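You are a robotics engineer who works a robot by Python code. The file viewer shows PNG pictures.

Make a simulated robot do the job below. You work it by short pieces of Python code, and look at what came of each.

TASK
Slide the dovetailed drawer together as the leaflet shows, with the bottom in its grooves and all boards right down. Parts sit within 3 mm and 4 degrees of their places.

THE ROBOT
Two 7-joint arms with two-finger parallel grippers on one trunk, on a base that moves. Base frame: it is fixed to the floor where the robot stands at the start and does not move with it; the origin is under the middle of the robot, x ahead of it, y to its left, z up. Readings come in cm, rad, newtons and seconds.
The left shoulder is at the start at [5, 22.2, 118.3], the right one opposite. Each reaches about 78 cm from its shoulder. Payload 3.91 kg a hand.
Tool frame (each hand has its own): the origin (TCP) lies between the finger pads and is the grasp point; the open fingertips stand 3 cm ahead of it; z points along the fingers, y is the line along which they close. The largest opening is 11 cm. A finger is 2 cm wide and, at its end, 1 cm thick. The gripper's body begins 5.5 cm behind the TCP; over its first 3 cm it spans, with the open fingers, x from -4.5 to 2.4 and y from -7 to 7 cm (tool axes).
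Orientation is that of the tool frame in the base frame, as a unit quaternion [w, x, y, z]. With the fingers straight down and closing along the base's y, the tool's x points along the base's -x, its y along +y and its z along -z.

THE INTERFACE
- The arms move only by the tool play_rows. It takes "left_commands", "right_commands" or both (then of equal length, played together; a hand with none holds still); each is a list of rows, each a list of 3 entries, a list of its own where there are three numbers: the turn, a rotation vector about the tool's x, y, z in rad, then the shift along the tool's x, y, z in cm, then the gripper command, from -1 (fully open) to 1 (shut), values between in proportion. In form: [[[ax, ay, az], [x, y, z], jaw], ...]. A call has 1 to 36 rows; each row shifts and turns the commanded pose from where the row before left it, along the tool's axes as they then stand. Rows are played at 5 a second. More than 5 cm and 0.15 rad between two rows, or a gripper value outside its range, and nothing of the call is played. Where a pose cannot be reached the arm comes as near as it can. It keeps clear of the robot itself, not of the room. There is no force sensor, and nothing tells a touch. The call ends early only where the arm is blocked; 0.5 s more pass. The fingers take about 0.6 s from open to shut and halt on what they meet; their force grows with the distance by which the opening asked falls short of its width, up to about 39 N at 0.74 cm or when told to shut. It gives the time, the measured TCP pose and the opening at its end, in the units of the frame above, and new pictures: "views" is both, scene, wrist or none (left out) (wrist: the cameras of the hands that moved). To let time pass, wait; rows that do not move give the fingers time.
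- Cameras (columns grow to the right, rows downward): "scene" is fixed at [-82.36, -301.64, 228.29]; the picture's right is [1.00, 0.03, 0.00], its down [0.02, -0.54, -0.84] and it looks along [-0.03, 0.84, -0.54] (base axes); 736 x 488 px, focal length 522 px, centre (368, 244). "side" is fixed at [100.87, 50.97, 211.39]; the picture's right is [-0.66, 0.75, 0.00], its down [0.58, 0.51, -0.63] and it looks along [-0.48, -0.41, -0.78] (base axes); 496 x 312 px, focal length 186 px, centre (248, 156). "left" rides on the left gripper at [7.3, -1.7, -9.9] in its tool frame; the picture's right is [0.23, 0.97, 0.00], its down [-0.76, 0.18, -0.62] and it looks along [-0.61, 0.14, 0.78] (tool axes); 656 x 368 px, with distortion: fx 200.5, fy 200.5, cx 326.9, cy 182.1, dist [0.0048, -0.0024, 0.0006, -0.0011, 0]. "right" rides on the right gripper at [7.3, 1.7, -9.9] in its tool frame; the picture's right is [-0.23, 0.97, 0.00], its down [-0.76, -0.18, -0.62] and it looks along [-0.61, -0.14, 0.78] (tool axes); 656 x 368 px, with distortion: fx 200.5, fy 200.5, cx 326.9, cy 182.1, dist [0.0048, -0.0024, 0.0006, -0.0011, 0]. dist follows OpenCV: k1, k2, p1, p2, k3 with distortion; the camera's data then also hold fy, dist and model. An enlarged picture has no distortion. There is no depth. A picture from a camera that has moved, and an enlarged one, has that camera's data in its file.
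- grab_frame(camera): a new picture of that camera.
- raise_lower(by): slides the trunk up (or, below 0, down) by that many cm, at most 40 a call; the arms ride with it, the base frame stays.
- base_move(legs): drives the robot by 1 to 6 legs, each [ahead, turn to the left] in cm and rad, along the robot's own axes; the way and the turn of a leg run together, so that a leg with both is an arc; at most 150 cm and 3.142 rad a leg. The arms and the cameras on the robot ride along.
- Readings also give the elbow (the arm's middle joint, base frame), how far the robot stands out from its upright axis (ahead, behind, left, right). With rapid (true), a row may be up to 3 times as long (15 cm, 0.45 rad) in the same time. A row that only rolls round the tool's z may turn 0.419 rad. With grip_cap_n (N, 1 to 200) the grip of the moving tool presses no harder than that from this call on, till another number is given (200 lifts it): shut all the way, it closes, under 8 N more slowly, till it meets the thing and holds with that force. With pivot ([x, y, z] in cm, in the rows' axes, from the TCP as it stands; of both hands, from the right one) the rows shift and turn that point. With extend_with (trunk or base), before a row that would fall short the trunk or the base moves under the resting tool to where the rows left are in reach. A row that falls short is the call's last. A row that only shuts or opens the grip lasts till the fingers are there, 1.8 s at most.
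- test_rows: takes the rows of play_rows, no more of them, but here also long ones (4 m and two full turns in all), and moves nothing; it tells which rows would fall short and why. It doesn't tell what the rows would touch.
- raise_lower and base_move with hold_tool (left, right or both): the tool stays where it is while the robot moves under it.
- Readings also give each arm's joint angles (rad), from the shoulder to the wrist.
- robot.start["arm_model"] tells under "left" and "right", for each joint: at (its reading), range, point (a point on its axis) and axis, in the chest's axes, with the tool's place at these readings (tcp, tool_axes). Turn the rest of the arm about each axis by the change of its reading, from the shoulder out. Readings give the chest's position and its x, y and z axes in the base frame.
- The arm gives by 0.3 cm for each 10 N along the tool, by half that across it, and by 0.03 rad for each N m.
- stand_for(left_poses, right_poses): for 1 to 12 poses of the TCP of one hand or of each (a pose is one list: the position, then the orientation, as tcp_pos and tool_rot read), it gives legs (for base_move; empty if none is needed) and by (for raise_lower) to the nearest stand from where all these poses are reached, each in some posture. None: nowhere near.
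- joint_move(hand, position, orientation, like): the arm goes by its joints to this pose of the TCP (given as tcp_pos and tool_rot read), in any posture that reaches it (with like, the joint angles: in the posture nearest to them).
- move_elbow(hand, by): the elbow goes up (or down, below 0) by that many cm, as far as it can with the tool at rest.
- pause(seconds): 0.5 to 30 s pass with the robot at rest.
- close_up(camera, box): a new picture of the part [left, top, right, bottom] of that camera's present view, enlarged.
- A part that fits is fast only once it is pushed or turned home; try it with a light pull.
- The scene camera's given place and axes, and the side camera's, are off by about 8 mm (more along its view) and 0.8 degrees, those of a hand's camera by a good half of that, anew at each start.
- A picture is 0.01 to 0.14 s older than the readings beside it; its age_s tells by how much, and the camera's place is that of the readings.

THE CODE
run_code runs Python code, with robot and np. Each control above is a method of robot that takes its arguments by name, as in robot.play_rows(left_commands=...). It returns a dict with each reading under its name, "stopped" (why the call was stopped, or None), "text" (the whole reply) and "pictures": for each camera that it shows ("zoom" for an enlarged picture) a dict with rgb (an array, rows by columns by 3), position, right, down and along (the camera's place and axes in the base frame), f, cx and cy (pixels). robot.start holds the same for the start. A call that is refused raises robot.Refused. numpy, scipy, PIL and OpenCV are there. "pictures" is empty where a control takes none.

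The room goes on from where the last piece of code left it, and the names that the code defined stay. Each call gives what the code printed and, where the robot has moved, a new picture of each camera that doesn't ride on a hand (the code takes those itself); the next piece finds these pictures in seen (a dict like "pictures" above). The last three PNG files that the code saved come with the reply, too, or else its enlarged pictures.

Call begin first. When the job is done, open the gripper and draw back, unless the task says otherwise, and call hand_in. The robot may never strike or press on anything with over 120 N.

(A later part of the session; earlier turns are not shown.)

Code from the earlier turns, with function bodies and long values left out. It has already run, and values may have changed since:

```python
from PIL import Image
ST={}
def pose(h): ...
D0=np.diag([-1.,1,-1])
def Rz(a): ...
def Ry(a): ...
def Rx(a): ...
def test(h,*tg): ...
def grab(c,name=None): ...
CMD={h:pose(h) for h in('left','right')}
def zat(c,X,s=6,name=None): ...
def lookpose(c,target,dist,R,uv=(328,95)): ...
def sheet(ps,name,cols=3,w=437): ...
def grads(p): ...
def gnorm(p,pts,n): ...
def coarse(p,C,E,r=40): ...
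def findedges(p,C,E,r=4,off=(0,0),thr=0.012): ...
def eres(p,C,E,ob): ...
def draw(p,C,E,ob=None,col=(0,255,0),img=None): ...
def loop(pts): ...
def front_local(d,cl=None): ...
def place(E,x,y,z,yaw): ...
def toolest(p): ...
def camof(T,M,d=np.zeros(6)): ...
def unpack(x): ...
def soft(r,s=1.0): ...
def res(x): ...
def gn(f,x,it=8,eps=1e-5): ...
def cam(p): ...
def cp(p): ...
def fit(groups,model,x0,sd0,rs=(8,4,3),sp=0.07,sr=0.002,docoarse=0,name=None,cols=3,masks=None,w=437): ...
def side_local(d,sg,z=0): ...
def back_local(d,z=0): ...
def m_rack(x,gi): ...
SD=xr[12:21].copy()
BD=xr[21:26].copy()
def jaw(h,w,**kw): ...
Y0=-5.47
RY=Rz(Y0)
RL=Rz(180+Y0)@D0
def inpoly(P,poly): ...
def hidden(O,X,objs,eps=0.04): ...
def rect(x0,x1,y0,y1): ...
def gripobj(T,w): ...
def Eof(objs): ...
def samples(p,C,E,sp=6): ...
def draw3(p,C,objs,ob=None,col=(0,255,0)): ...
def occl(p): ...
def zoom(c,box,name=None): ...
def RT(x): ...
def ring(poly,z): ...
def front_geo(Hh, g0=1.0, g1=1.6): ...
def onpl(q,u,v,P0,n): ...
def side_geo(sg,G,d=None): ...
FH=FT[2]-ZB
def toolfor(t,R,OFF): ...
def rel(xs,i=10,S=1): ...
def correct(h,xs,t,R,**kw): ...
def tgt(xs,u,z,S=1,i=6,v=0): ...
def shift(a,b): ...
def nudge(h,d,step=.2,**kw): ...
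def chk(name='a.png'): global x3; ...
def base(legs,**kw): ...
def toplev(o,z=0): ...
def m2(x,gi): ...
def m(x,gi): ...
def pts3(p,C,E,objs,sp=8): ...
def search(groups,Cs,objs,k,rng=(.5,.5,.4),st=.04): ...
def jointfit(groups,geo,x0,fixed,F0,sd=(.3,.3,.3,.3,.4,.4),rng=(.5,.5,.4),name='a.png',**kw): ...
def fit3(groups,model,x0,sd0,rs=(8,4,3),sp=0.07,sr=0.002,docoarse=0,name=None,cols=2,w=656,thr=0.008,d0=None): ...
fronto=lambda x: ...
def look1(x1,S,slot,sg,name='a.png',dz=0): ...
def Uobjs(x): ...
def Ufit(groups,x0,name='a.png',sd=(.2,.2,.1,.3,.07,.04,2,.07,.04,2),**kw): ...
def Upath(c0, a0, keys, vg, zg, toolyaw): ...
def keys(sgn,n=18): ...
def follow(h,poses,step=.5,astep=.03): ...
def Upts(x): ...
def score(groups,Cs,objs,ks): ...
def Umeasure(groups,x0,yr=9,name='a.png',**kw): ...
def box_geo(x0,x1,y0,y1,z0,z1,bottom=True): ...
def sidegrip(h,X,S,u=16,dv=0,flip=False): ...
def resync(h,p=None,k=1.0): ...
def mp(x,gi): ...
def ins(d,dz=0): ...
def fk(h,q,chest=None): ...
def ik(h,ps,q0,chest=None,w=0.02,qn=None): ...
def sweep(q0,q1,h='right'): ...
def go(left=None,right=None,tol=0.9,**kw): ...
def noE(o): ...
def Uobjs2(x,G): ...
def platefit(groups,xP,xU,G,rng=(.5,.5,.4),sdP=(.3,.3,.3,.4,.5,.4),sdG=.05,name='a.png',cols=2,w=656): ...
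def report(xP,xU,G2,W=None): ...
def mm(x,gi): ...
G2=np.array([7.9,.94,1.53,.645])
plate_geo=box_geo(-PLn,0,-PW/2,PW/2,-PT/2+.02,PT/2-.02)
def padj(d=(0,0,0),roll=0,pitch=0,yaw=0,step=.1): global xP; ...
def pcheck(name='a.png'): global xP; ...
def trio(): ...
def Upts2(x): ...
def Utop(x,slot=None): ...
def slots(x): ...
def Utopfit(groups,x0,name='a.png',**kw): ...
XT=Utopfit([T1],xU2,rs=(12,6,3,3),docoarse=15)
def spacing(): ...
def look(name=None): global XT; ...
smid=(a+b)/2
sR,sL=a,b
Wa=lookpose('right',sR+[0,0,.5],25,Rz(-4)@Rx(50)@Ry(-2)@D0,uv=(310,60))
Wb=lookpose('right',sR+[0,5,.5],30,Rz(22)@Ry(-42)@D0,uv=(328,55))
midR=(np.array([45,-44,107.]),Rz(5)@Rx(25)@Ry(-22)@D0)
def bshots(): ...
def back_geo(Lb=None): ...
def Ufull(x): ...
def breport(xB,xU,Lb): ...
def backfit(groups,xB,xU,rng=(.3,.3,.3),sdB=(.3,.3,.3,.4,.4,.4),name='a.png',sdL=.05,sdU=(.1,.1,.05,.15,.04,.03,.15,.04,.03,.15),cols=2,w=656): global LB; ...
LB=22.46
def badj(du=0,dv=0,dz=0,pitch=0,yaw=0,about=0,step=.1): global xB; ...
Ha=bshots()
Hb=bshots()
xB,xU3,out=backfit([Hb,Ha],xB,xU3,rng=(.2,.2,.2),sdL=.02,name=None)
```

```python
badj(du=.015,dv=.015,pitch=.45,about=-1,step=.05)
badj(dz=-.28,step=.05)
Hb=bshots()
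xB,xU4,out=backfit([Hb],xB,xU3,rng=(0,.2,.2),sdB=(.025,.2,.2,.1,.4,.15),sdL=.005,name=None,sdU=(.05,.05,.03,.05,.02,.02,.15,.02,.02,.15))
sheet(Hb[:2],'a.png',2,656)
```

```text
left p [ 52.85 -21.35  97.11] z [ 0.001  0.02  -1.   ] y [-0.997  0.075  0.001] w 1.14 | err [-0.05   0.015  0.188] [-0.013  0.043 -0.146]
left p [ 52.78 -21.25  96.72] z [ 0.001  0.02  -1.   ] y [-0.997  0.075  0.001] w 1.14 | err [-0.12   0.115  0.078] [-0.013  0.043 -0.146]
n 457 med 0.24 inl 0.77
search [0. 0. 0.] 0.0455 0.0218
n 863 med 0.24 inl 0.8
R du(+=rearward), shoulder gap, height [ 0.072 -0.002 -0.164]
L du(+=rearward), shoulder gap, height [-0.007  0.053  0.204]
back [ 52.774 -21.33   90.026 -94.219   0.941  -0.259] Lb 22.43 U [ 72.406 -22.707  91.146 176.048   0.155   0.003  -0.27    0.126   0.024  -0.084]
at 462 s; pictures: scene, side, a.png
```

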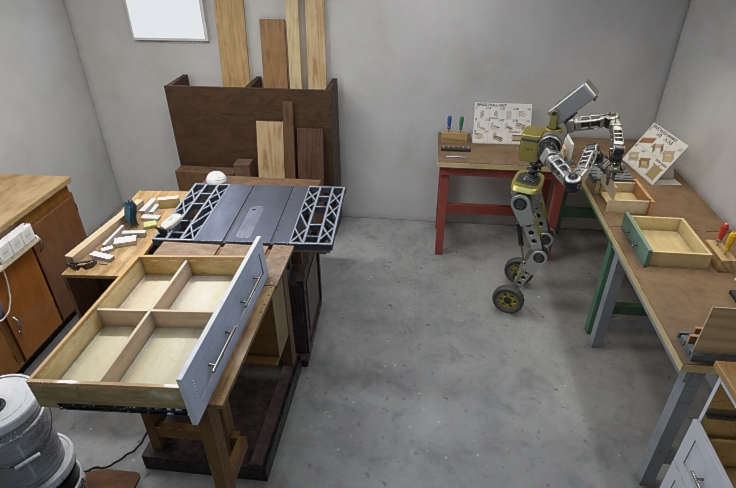

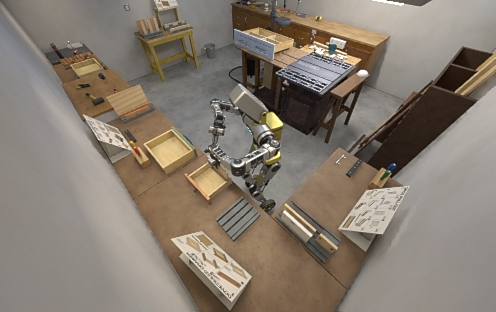

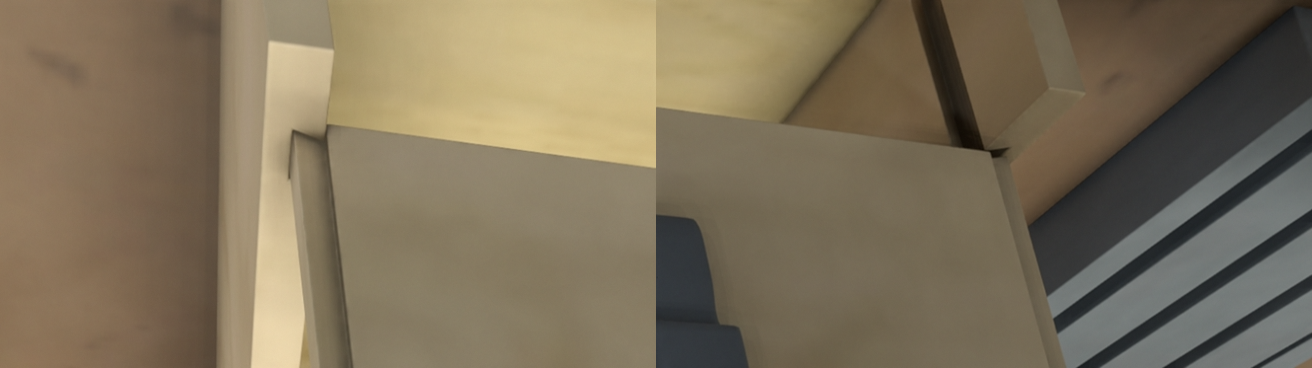

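```python
badj(yaw=.09,about=1,dz=-.05,step=.05)
badj(pitch=-.95,about=1,step=.04)
badj(dz=-.2,step=.05)
Hb=bshots()
xB,xU4,out=backfit([Hb],xB,xU3,rng=(0,.2,.3),sdB=(.025,.2,.2,.1,.6,.15),sdL=.005,name=None,sdU=(.05,.05,.03,.05,.02,.02,.15,.02,.02,.15))
sheet(Hb[:2],'a.png',2,656)
```

```text
left p [ 52.77 -21.24  96.7 ] z [ 0.001  0.02  -1.   ] y [-0.997  0.075  0.001] w 1.14 | err [-0.112  0.124  0.108] [-0.013  0.043 -0.236]
left p [ 52.85 -21.29  96.58] z [ 0.003 -0.    -1.   ] y [-0.997  0.076 -0.003] w 1.14 | err [-0.04  -0.037  0.174] [-0.205 -0.149 -0.314]
left p [ 52.84 -21.19  96.18] z [ 0.003 -0.    -1.   ] y [-0.997  0.076 -0.003] w 1.14 | err [-0.05   0.063 -0.026] [-0.205 -0.149 -0.314]
n 450 med 0.26 inl 0.8
search [0.   0.   0.02] 0.0479 0.02
n 827 med 0.24 inl 0.85
R du(+=rearward), shoulder gap, height [ 0.064 -0.009 -0.338]
L du(+=rearward), shoulder gap, height [ 0.004  0.111 -0.363]
back [ 52.752 -21.359  89.647 -94.181  -0.064  -0.234] Lb 22.43 U [ 72.388 -22.715  91.138 176.041   0.157   0.001  -0.217   0.125   0.018  -0.176]
at 465 s; pictures: scene, side, a.png
```

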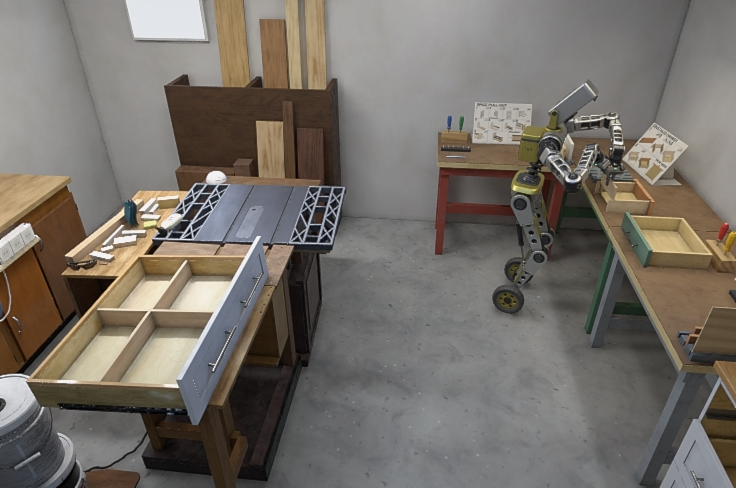

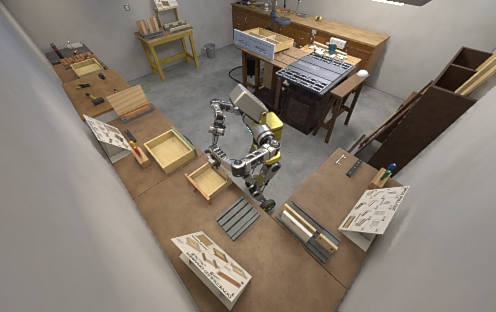

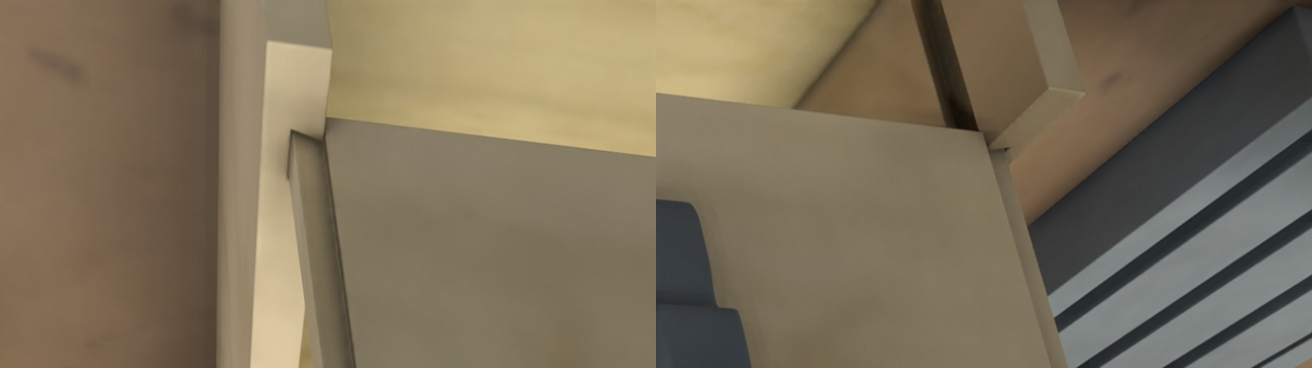

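```python
ims=[]
for dz in(1.5,2.2,2.0):
    badj(dz=-dz,step=.2)
    Hb=[zat('right',sR+[0,0,-1],5),zat('right',sL+[0,0,-3],5),zat('right',smid+[0,0,-5],3)]
    xB,xU4,out=backfit([Hb],xB,xU4,rng=(0,.1,.3),sdB=(.025,.2,.2,.1,.6,.15),sdL=.005,name=None,sdU=(.05,.05,.03,.05,.02,.02,.15,.02,.02,.15))
    if ST['left_tcp_pos'][2]-CMD['left'][0][2]>.3: print('resisting');break
sheet(Hb,'a.png',2,656)
```

```text
left p [ 52.89 -21.15  94.9 ] z [ 0.003 -0.    -1.   ] y [-0.997  0.075 -0.003] w 1.14 | err [-0.     0.103  0.194] [-0.205 -0.15  -0.236]
n 594 med 0.28 inl 0.75
search [0.   0.02 0.06] 0.0478 0.0308
n 935 med 0.24 inl 0.78
R du(+=rearward), shoulder gap, height [ 0.087  0.006 -1.759]
L du(+=rearward), shoulder gap, height [ 0.059  0.182 -1.767]
back [ 52.758 -21.357  88.227 -94.14   -0.019  -0.038] Lb 22.43 U [ 72.424 -22.698  91.13  176.025   0.15   -0.016  -0.052   0.11    0.01   -0.292]
left p [ 52.74 -21.15  92.59] z [ 0.003 -0.    -1.   ] y [-0.997  0.075 -0.003] w 1.14 | err [-0.15   0.103  0.084] [-0.205 -0.15  -0.236]
n 551 med 0.27 inl 0.83
search [ 0.   0.1 -0.1] 0.047 0.0265
n 872 med 0.22 inl 0.85
R du(+=rearward), shoulder gap, height [ 0.076  0.058 -4.053]
L du(+=rearward), shoulder gap, height [ 0.101  0.131 -4.075]
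back [ 52.76  -21.281  85.923 -94.077  -0.058   0.086] Lb 22.43 U [ 72.432 -22.687  91.127 175.996   0.155  -0.008  -0.086   0.096   0.005  -0.291]
left p [ 52.82 -21.03  90.57] z [ 0.003 -0.    -1.   ] y [-0.997  0.075 -0.003] w 1.14 | err [-0.07   0.223  0.064] [-0.205 -0.15  -0.236]
n 513 med 0.22 inl 0.86
search [0.   0.02 0.1 ] 0.0477 0.0277
n 821 med 0.2 inl 0.87
R du(+=rearward), shoulder gap, height [ 0.111  0.069 -5.96 ]
L du(+=rearward), shoulder gap, height [ 0.112  0.145 -6.002]
back [ 52.759 -21.284  84.003 -94.119  -0.106   0.025] Lb 22.43 U [ 72.45  -22.685  91.124 176.      0.146  -0.009  -0.036   0.093  -0.001  -0.301]
at 472 s; pictures: scene, side, a.png
```

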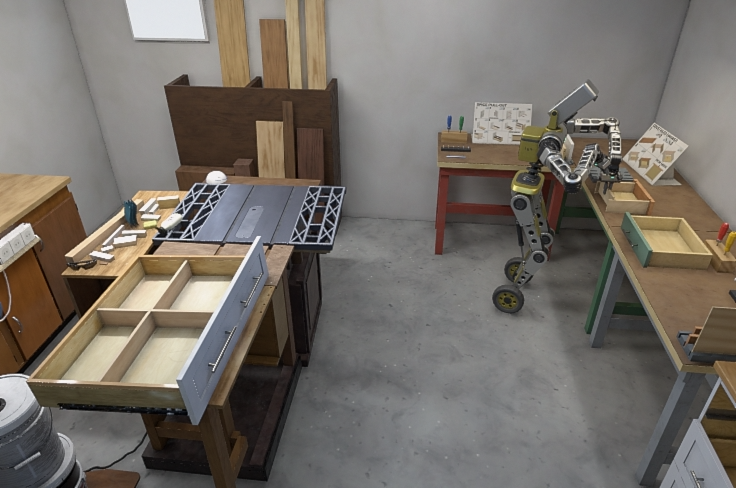

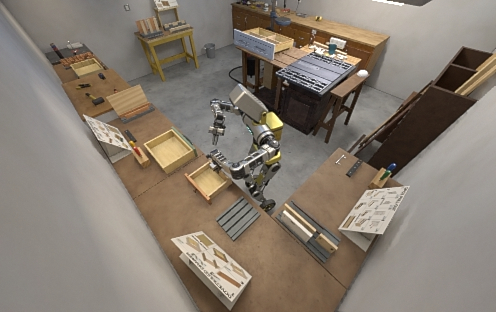

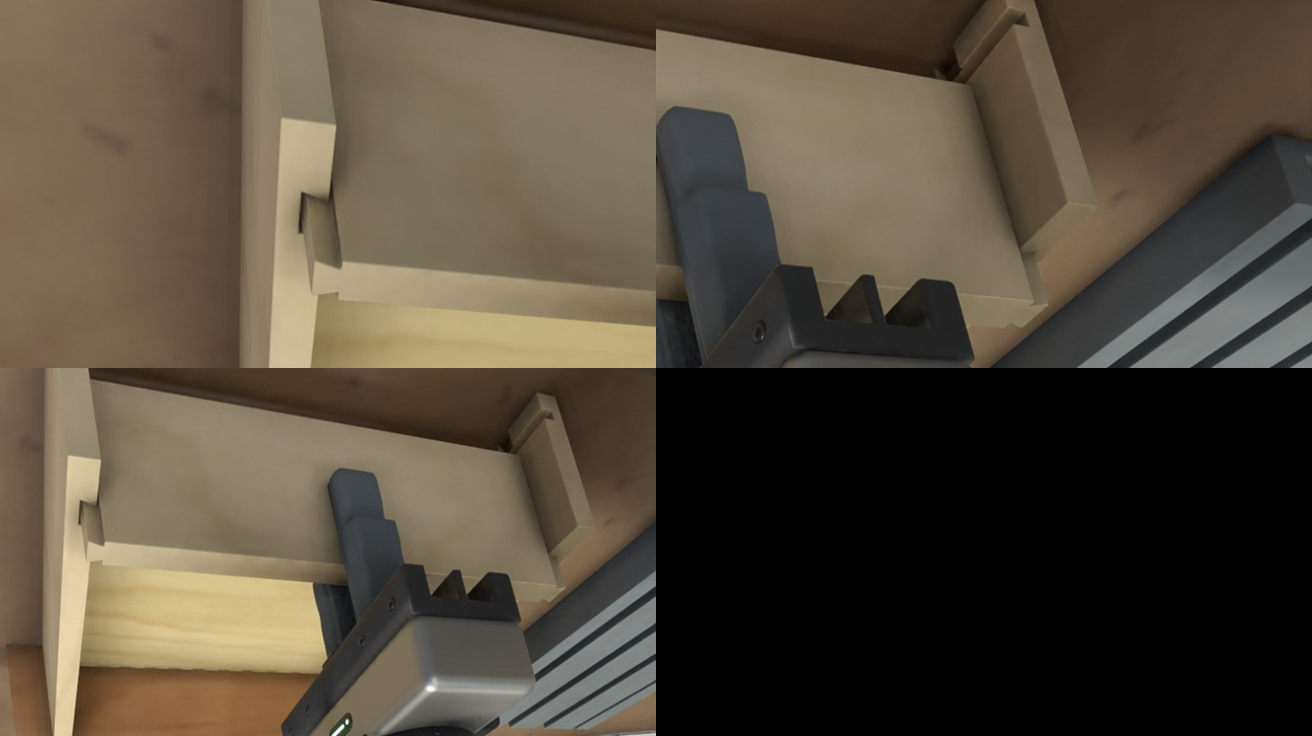

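```python
for dz in(.7,.6,.5,.35):
    badj(dz=-dz,step=.1)
    Hb=[zat('right',sR+[0,0,-1],5),zat('right',sL+[0,0,-3],5),zat('right',smid+[0,0,-5],3)]
    xB,xU4,out=backfit([Hb],xB,xU4,rng=(0,.1,.4),sdB=(.025,.2,.2,.1,.6,.15),sdL=.005,name=None,sdU=(.05,.05,.03,.05,.02,.02,.15,.02,.02,.15))
    if ST['left_tcp_pos'][2]-CMD['left'][0][2]>.35: print('resisting');break
sheet(Hb,'a.png',2,656)
```

```text
left p [ 52.81 -21.01  89.84] z [ 0.003 -0.    -1.   ] y [-0.997  0.076 -0.003] w 1.14 | err [-0.08   0.243  0.034] [-0.205 -0.149 -0.314]
n 511 med 0.23 inl 0.85
search [ 0.   -0.02 -0.  ] 0.0464 0.0259
n 795 med 0.21 inl 0.86
R du(+=rearward), shoulder gap, height [ 0.113  0.07  -6.693]
L du(+=rearward), shoulder gap, height [ 0.081  0.191 -6.725]
back [ 52.763 -21.281  83.273 -94.177  -0.082  -0.013] Lb 22.43 U [ 72.436 -22.682  91.122 175.996   0.137  -0.004  -0.045   0.095  -0.011  -0.401]
left p [ 52.79 -21.12  89.27] z [ 0.003 -0.    -1.   ] y [-0.997  0.076 -0.003] w 1.14 | err [-0.1    0.133  0.064] [-0.205 -0.149 -0.314]
n 514 med 0.24 inl 0.83
search [ 0.   -0.02 -0.04] 0.047 0.0279
n 748 med 0.19 inl 0.86
R du(+=rearward), shoulder gap, height [ 0.095 -0.006 -7.306]
L du(+=rearward), shoulder gap, height [ 0.085  0.255 -7.325]
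back [ 52.764 -21.343  82.665 -94.171  -0.049  -0.016] Lb 22.43 U [ 72.432 -22.675  91.12  175.98    0.14    0.001  -0.068   0.085  -0.016  -0.36 ]
left p [ 52.87 -21.1   88.76] z [ 0.001 -0.001 -1.   ] y [-0.997  0.076 -0.001] w 1.14 | err [-0.02   0.153  0.054] [-0.283 -0.066 -0.314]
n 540 med 0.25 inl 0.82
search [ 0.   -0.02  0.04] 0.0484 0.0258
n 740 med 0.22 inl 0.84
R du(+=rearward), shoulder gap, height [ 0.091 -0.008 -7.758]
L du(+=rearward), shoulder gap, height [ 0.093  0.253 -7.746]
back [ 52.764 -21.347  82.229 -94.155   0.032   0.011] Lb 22.43 U [ 72.429 -22.679  91.121 175.973   0.137   0.004  -0.077   0.079  -0.021  -0.334]
left p [ 52.87 -21.09  88.76] z [ 0.001 -0.001 -1.   ] y [-0.997  0.076 -0.001] w 1.14 | err [-0.02   0.163  0.404] [-0.283 -0.066 -0.314]
n 545 med 0.24 inl 0.83
search [0.   0.02 0.32] 0.0482 0.0229
n 743 med 0.21 inl 0.85
R du(+=rearward), shoulder gap, height [ 0.08   0.028 -7.8  ]
L du(+=rearward), shoulder gap, height [ 0.071  0.23  -7.835]
back [ 52.771 -21.317  82.165 -94.188  -0.087  -0.013] Lb 22.43 U [ 72.416 -22.673  91.123 175.971   0.135   0.007  -0.053   0.077  -0.029  -0.316]
resisting
at 477 s; pictures: scene, side, a.png
```

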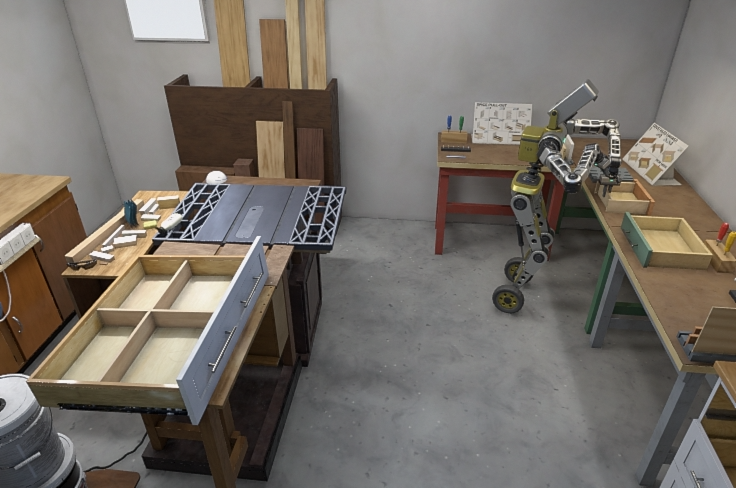

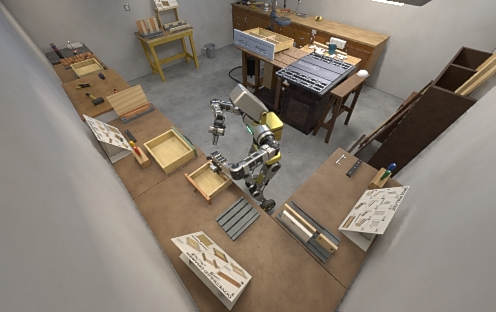

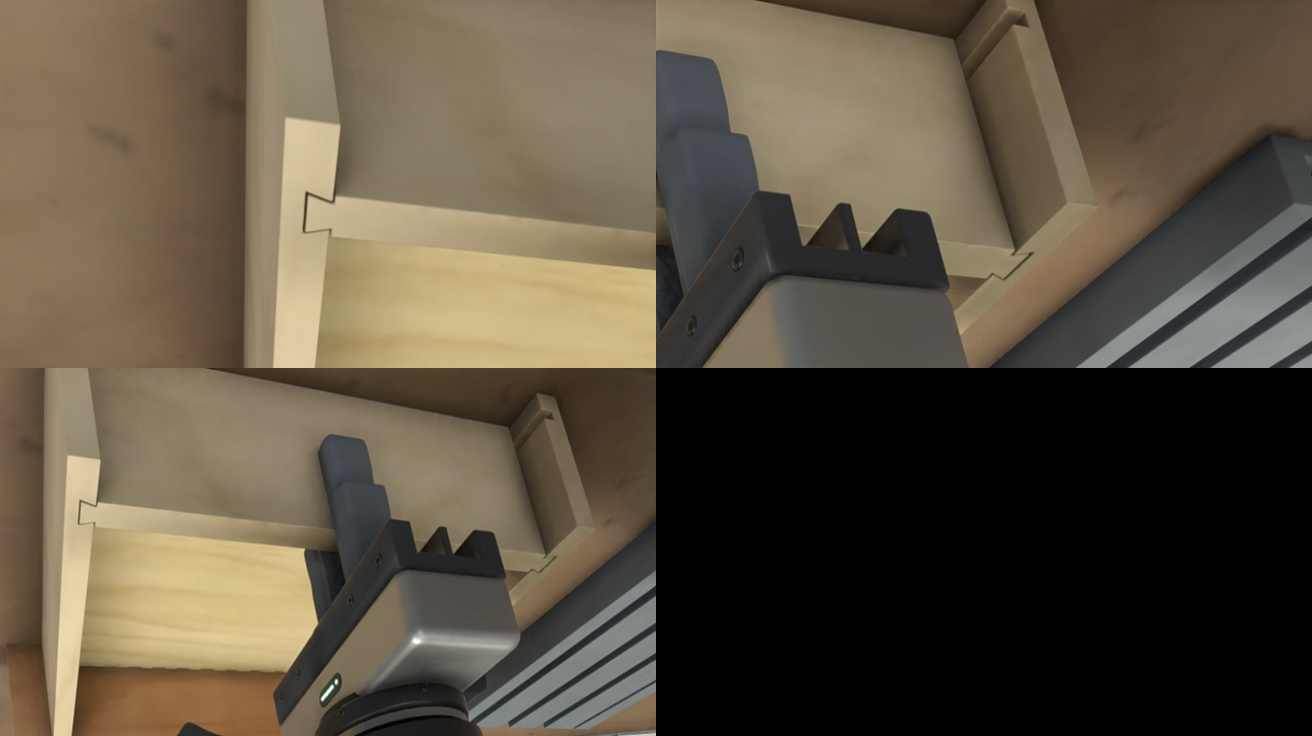

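```python
nudge('left',[0,0,.28],step=.1)
jaw('left',1.7);jaw('left',3.5)
go(right=midR)
nudge('left',[0,0,9],step=1.5)
go(left=([56,4,114],Rz(150)@D0),astep=.14)
go(right=([48,-36,112],Rz(-15)@D0))
base([[0,0.414],[8,0]])
for h in('left','right'): resync(h)
jaw('right',11)
go(left=([56,20,118],RL))
go(right=([59,-21.5,117],Rz(-4)@Ry(-3)@D0))
grab('right','a.png');print(ST['right_elbow'])
```

```text
left p [ 52.87 -21.09  88.76] z [ 0.001 -0.001 -1.   ] y [-0.997  0.076 -0.001] w 1.14 | err [-0.02   0.163  0.124] [-0.283 -0.066 -0.314]
left width 1.75 None
left width 3.43 None
right p [ 45.   -43.91 106.87] z [ 0.336  0.43  -0.838] y [-0.083  0.9    0.429] w 0.89 | err [ 0.    0.09 -0.13] [0.374 0.051 0.254]
left p [ 52.83 -21.01  97.5 ] z [ 0.001 -0.001 -1.   ] y [-0.997  0.076 -0.001] w 3.43 | err [-0.06   0.243 -0.136] [-0.283 -0.066 -0.314]
left p [ 56.1    4.13 114.3 ] z [ 0.004 -0.001 -1.   ] y [-0.504 -0.864 -0.001] w 3.43 | err [0.1  0.13 0.3 ] [-0.059 -0.221 -0.269]
right p [ 48.22 -35.82 112.06] z [-0.    -0.002 -1.   ] y [ 0.264  0.965 -0.002] w 0.89 | err [0.22 0.18 0.06] [-0.114  0.015 -0.288]
None [22.39, -8.92, 0.002] [46.5, 29.3, 56.1, 43.1]
left p [ 55.19  20.32 114.34] z [-0.002 -0.004 -1.   ] y [-0.106 -0.994  0.004] w 3.43 | err [0. 0. 0.] [0. 0. 0.]
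right p [ 64.43 -19.62 111.81] z [-0.002 -0.    -1.   ] y [-0.157  0.988  0.   ] w 0.89 | err [0. 0. 0.] [0. 0. 0.]
right width 11.01 None
left p [ 55.94  19.81 117.91] z [-0.    -0.004 -1.   ] y [-0.098 -0.995  0.004] w 3.43 | err [-0.06 -0.19 -0.09] [-0.229  0.011 -0.146]
right p [ 58.85 -21.43 117.22] z [ 0.056 -0.006 -0.998] y [ 0.068  0.998 -0.002] w 11.01 | err [-0.15  0.07  0.22] [-0.134 -0.206  0.098]
[50.09, -47.93, 127.87]
at 493 s; pictures: scene, side, a.png
```

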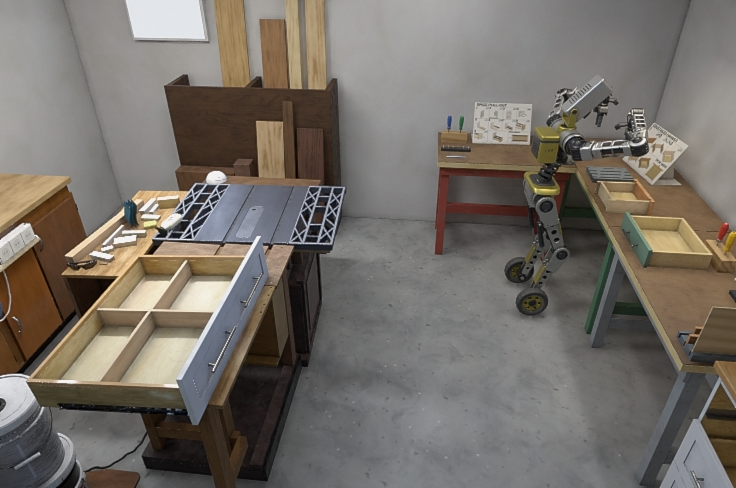

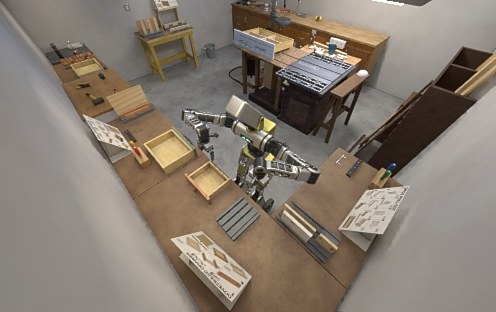

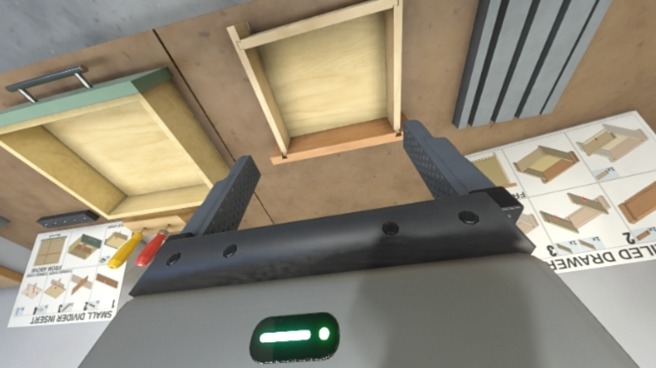

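```python
z=zoom('right',[470,110,656,270]); Image.fromarray(z['rgb'][::-1,::-1].copy()).save('b.png')
go(right=([57,-22,118],Rz(-4)@Ry(-1)@D0))
def Dtop(x):
    O=Utop(x);a,b=slots(x);m=(a+b)/2; yw=np.degrees(np.arctan2(*(a-b)[[1,0]]))
    g=back_geo(22.45);E=g['E'][12:24][[5,11]]
    for o in O[1:]: o['E']=o['E'][[0,1,2,3,4,5,9,10,11]]
    return O+[dict(E=E,P=g['P'],t=m-[0,0,7.9],R=Rz(yw))]
def Dfit(groups,x0,name='a.png',sdy=.6,**kw):
    x,sd=fit3(groups,lambda x,gi:Dtop(x),x0,[.3,.3,.05,.6,.07,.04,sdy,.07,.04,sdy],name=name,**kw)
    F=RT(x[:4]);a,b=slots(x);print(x,'\n back centre in front frame',F['R'].T@((a+b)/2-F['t']),'spacing',np.linalg.norm(a-b).round(3));return x
x0=np.array([72.35,-22.7,91.3,175.85,.08,0,0,.08,0,0])
D1=[zat('right',X,5) for X in Upts2(x0)]
XD=Dfit([D1],x0,rs=(10,5,3,3),docoarse=15)
F=RT(XD[:4]);a0=XD[3];c0=(RY.T@(F['t']+F['R']@[10,0,0]))[:2];print(c0)
def keys2(n=18):
    ks=[]
    for i in range(n+1):
        s=i/n; c=np.array([np.interp(s,[0,.25,.75,1],[c0[0],70,71,72.9]),np.interp(s,[0,.25,.75,1],[c0[1],-16,-15,-9.3])]); ks.append((c,(Y0+360-a0)*s))
    return ks
PB=Upath(c0,a0,keys2(),3.5,90.3,-90)
jaw('right',4.5)
r=test('right',([64,-24,112],Rz(-100)@D0),([68,-25,108],Rz(-190)@D0),(PB[0][0]+[0,0,10],PB[0][1]),*PB)
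```

```text
right p [ 56.86 -22.04 118.21] z [ 0.024  0.001 -1.   ] y [0.07  0.998 0.003] w 11.01 | err [-0.14 -0.04  0.21] [ 0.136 -0.381 -0.012]
n 450 med 0.15 inl 0.98
[ 72.335 -22.683  91.276 175.809   0.12   -0.008   0.069   0.079   0.021  -0.325] 
 back centre in front frame [19.609 -0.037 -1.14 ] spacing 22.667
[ 64.17  -15.908]
right width 4.53 None
every row is in reach
at 494 s; pictures: scene, side, b.png, a.png
```

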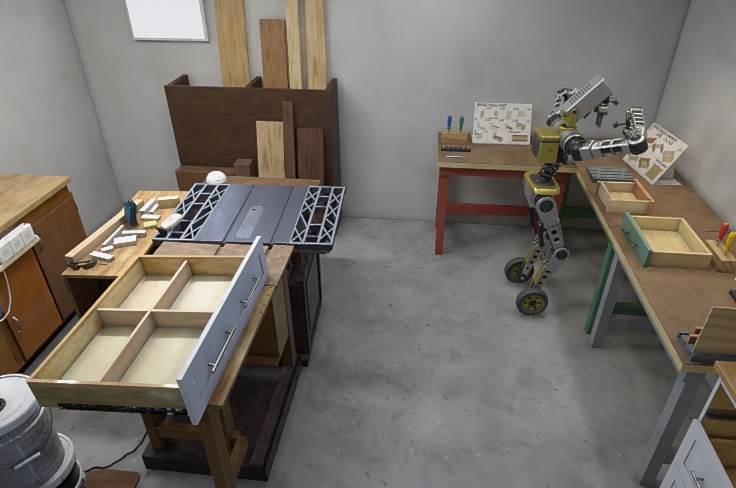

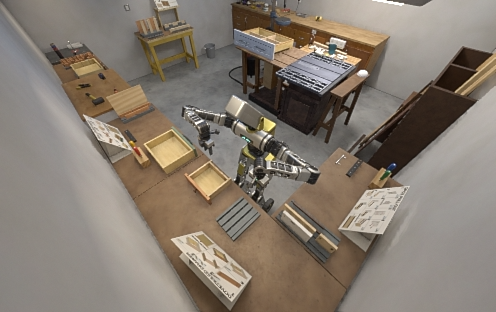

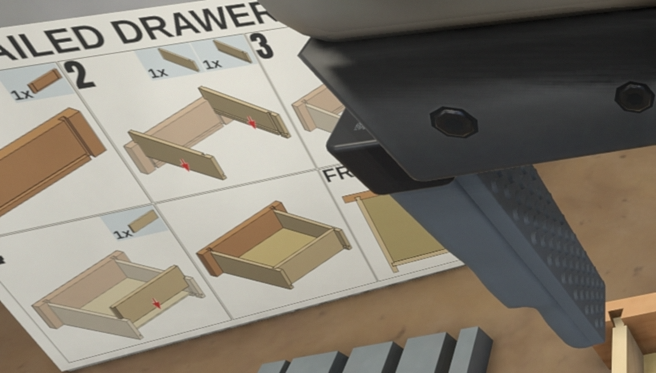

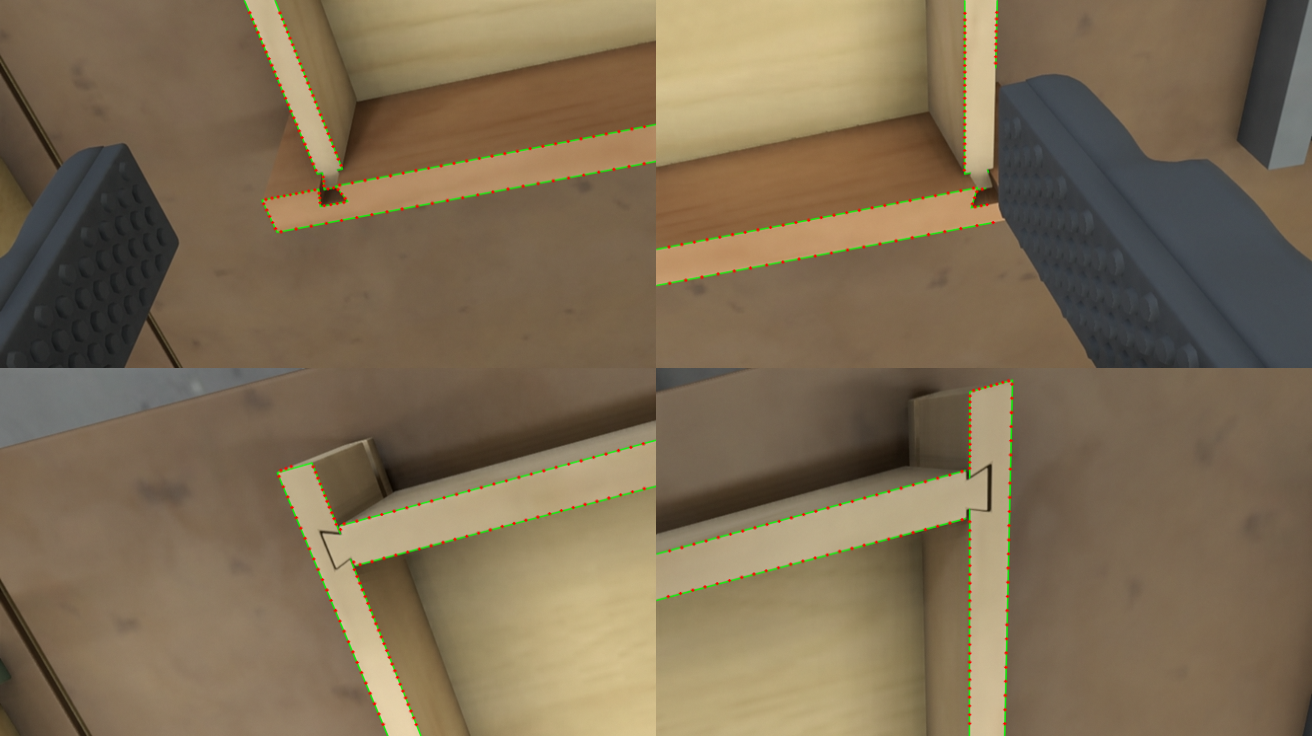

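```python
go(right=([64,-24,112],Rz(-100)@D0),astep=.14); go(right=([68,-25,108],Rz(-190)@D0),astep=.14); go(right=(PB[0][0]+[0,0,10],PB[0][1]),astep=.14)
resync('right',k=.6)
go(right=(PB[0][0]+[0,0,7],PB[0][1]),step=1.5)
a=[zoom('right',[230,0,430,112]),zoom('right',[230,90,430,202])]
x,sd=fit3([a],lambda x,gi:Dtop(np.r_[x,XD[4:]])[:1],XD[:4],[.2,.02,.03,.3],rs=(12,4,3),name='a.png',sp=.001,sr=.0005)
T=toolest(a[0]);Fx_=RT(x);du=(Fx_['R'].T@(T[0]-Fx_['t']))[0]+.94;print(x,'tool off centre (u)',du, np.degrees(np.arctan2(T[1][1,1],T[1][0,1])))
```

```text
right p [ 63.94 -24.1  112.16] z [-0.    -0.003 -1.   ] y [ 0.984 -0.18   0.   ] w 4.53 | err [-0.06 -0.1   0.16] [-0.161  0.014 -0.389]
right p [ 67.81 -25.08 108.09] z [-0.004  0.    -1.   ] y [-0.171 -0.985  0.   ] w 4.53 | err [-0.19 -0.08  0.09] [0.02  0.228 0.13 ]
right p [ 72.93 -26.35 100.54] z [-0.003 -0.003 -1.   ] y [-0.997  0.073  0.003] w 4.53 | err [-0.087 -0.108  0.24 ] [-0.156  0.168 -0.021]
right p [ 73.07 -26.3   97.31] z [-0.001 -0.001 -1.   ] y [-0.998  0.069  0.001] w 4.53 | err [ 0.053 -0.058  0.01 ] [-0.078  0.084  0.219]
n 116 med 0.17 inl 0.93
[ 72.435 -22.656  91.262 176.014] tool off centre (u) 0.0857723450967588 176.04183104748512
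at 504 s; pictures: scene, side, a.png
```

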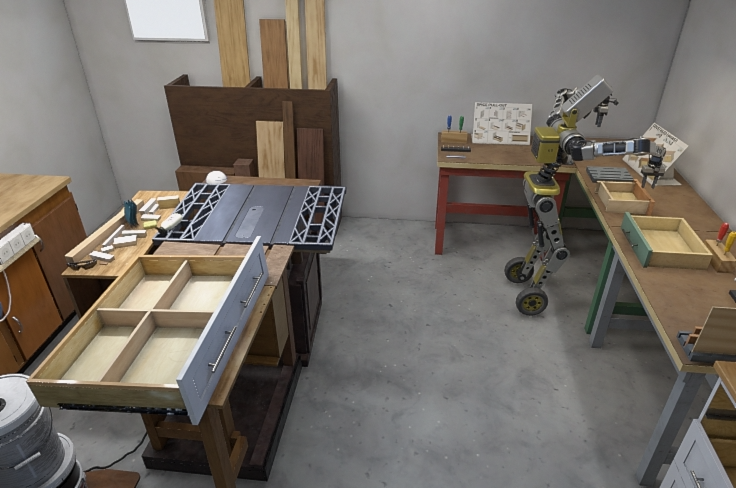

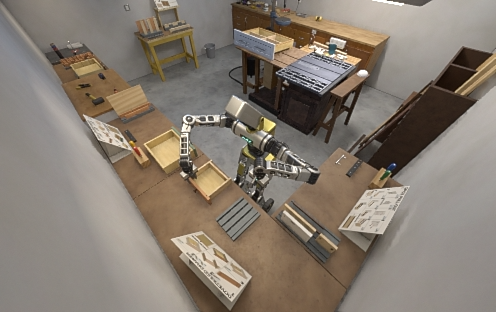

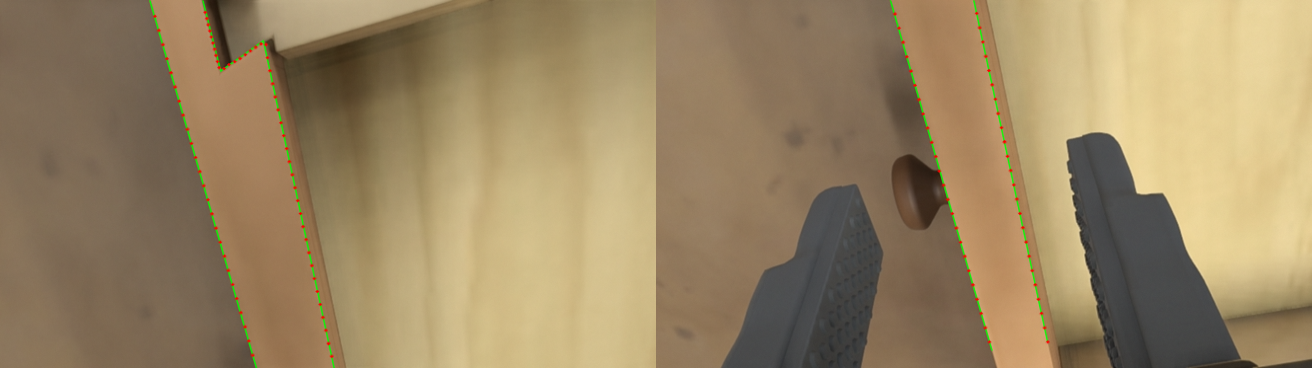

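```python
go(right=(PB[0][0]+[.08,0,0],PB[0][1]),step=1.2)
jaw('right',2.4);jaw('right',0)
up=np.array([0,0,.06])
follow('right',[(p+up,R) for p,R in PB[1:4]],step=.4,astep=.025)
z1=zoom('side',[165,150,255,240])
follow('right',[(p+up,R) for p,R in PB[4:10]],step=.4,astep=.025)
z2=zoom('side',[165,150,255,240],'a.png');zoom('scene',[570,150,680,240],'b.png')
```

```text
right p [ 72.99 -26.21  90.33] z [ 0.  0. -1.] y [-0.998  0.069  0.   ] w 4.53 | err [-0.107  0.032  0.03 ] [-0.     0.     0.219]
right width 2.43 None
right width 1.88 None
right p [ 77.54 -20.8   90.43] z [-0.001 -0.002 -1.   ] y [-0.904 -0.428  0.002] w 1.88 | err [-0.063  0.014  0.07 ] [-0.097  0.061 -0.275]
right p [ 73.01 -11.57  90.31] z [ 0.004 -0.    -1.   ] y [-0.094 -0.996 -0.   ] w 1.88 | err [-0.1   -0.027 -0.05 ] [-0.01  -0.229 -0.557]
at 521 s; pictures: scene, side, a.png, b.png
```

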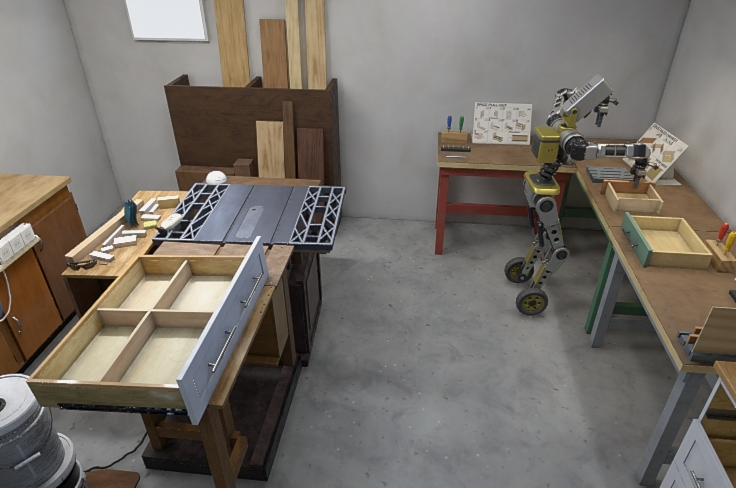

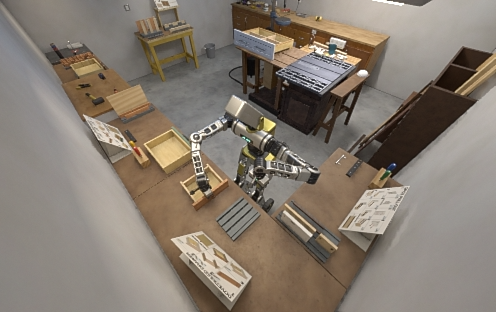

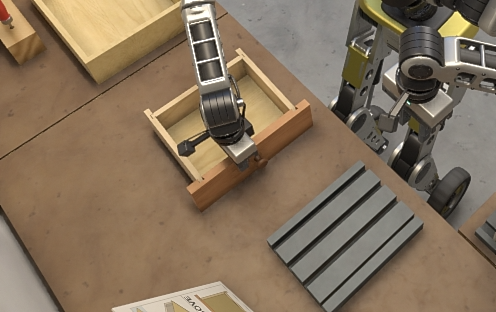

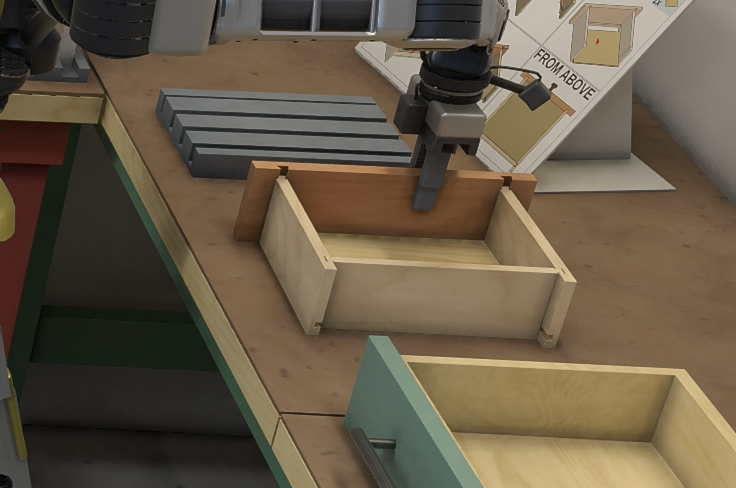

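```python
follow('right',[(p+up,R) for p,R in PB[10:]],step=.4,astep=.025)
nudge('right',[0,0,-.1],step=.1)
Ve=lookpose('left',[73,-14,90],33,Rx(-18)@Ry(-14)@RL,uv=(328,75));print(Ve[0])
go(left=Ve)
tp,tR=pose('right');yaw=np.degrees(np.arctan2(tR[1,1],tR[0,1]));fo=tp+Rz(yaw)@[.94,-3.5,0]
x0=np.array([fo[0],fo[1],91.3,yaw-.3,.08,0,-.8,.08,0,-.8]);print(x0)
grab('left','b.png')
D2=[zat('left',X,5) for X in Upts2(x0)]
XD=Dfit([D2],x0,rs=(14,8,4,3),docoarse=25,sdy=1)
```

```text
right p [ 61.15 -11.73  90.42] z [ 0.003  0.008 -1.   ] y [ 0.995 -0.105  0.002] w 1.88 | err [ 0.025 -0.05   0.06 ] [ 0.478 -0.185 -0.53 ]
right p [ 61.11 -11.73  90.42] z [ 0.002  0.007 -1.   ] y [ 0.995 -0.102  0.001] w 1.88 | err [-0.015 -0.05   0.16 ] [ 0.401 -0.1   -0.368]
[ 66.827  -7.626 111.003]
left p [ 66.78  -7.81 110.88] z [ 0.24  -0.3   -0.923] y [-0.097 -0.954  0.285] w 3.43 | err [-0.047 -0.184 -0.123] [ 0.072  0.03  -0.261]
[ 61.714 -15.317  91.3    -6.053   0.08    0.     -0.8     0.08    0.     -0.8  ]
n 333 med 0.11 inl 0.97
[ 61.68  -15.264  91.302  -6.059   0.133  -0.003  -1.087   0.064   0.002  -1.516] 
 back centre in front frame [19.603 -0.443 -1.14 ] spacing 22.703
at 538 s; pictures: scene, side, b.png, a.png
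```

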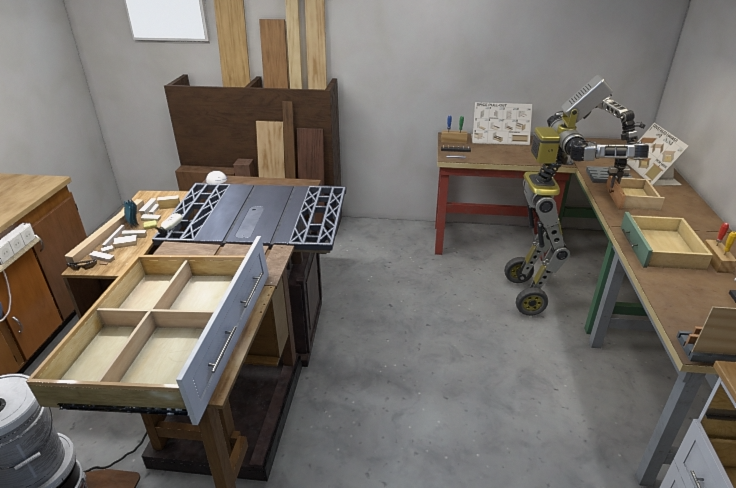

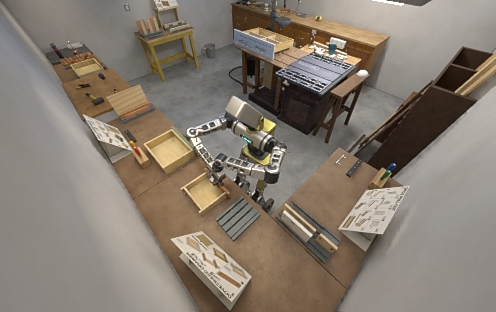

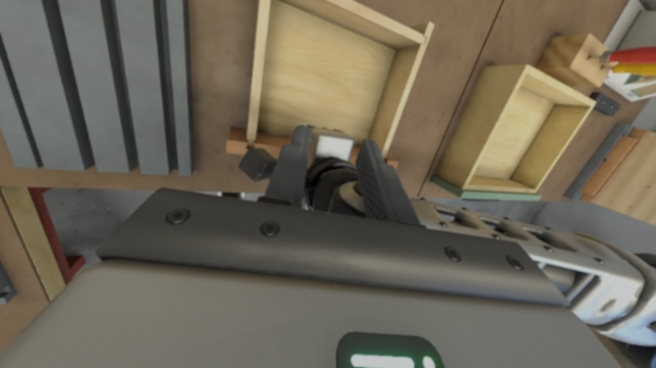

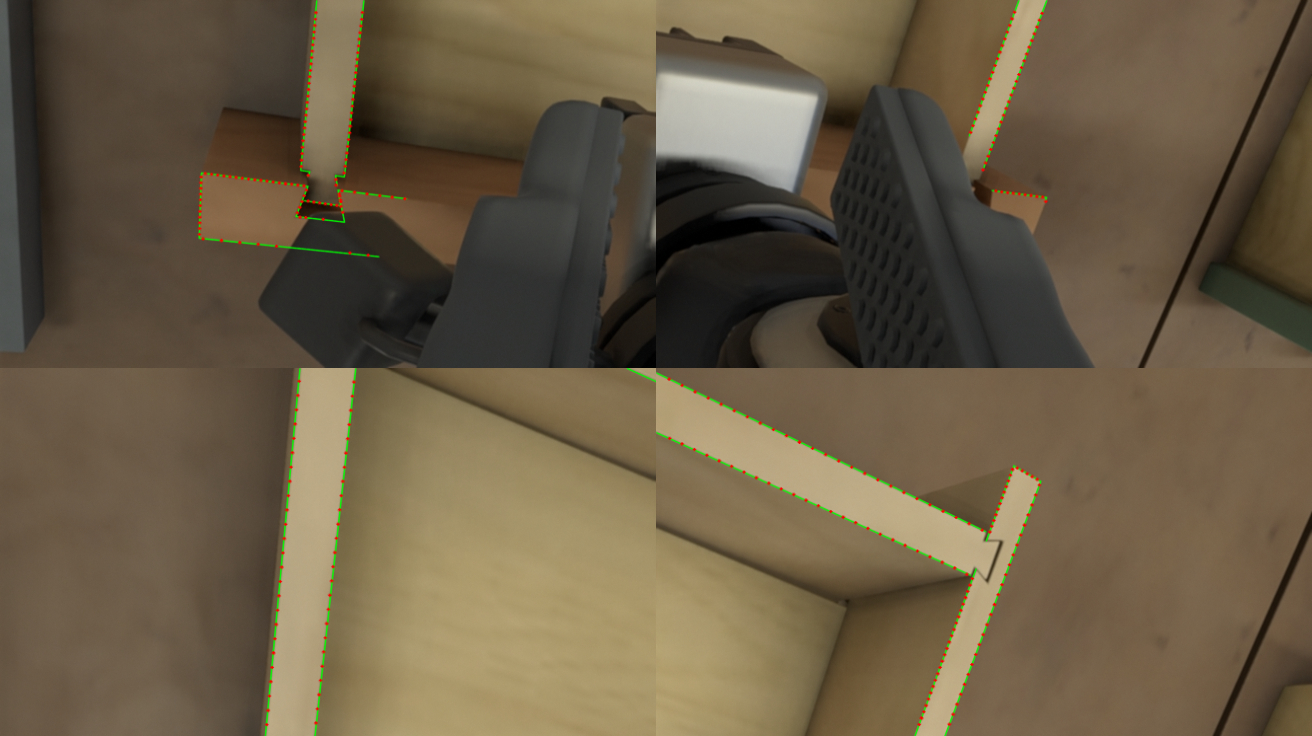

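```python
go(left=(Ve[0]+[5,3,4],Ry(-2)@Ve[1]))
def dlook(name=None):
    global XD
    D=[zat('left',X,5) for X in Upts2(XD)]
    XD=Dfit([D],XD,rs=(12,6,3,3),docoarse=15,name=name); F=RT(XD[:4]);a,b=slots(XD);return (F['R'].T@((a+b)/2-F['t']))[1]
e=dlook()
for i in range(4):
    if abs(e)<.04: break
    d=Rz(XD[3])@[0,e*(1.0 if i else .9),0]; nudge('right',d,step=.06,quiet=True); XD[:3]+=d; XD[[6,9]]-=np.degrees(e*.8/19.5)
    e=dlook('a.png')
print(e)
```

```text
left p [ 71.74  -5.08 114.99] z [ 0.274 -0.302 -0.913] y [-0.104 -0.953  0.284] w 3.43 | err [-0.087 -0.454 -0.013] [-0.115 -0.034 -0.088]
n 283 med 0.1 inl 1.0
[ 61.653 -15.287  91.268  -6.032   0.17   -0.001  -1.118   0.06    0.012  -1.537] 
 back centre in front frame [19.62  -0.446 -1.14 ] spacing 22.692
n 277 med 0.1 inl 1.0
[ 61.531 -15.587  91.24   -5.637   0.183   0.002  -0.578   0.105   0.029  -1.072] 
 back centre in front frame [19.652 -0.265 -1.14 ] spacing 22.703
n 275 med 0.11 inl 0.99
[ 61.574 -15.894  91.208  -5.485   0.12    0.028   0.087   0.106   0.033  -0.307] 
 back centre in front frame [19.623 -0.007 -1.14 ] spacing 22.691
-0.007201959068158951
at 542 s; pictures: scene, side, a.png
```

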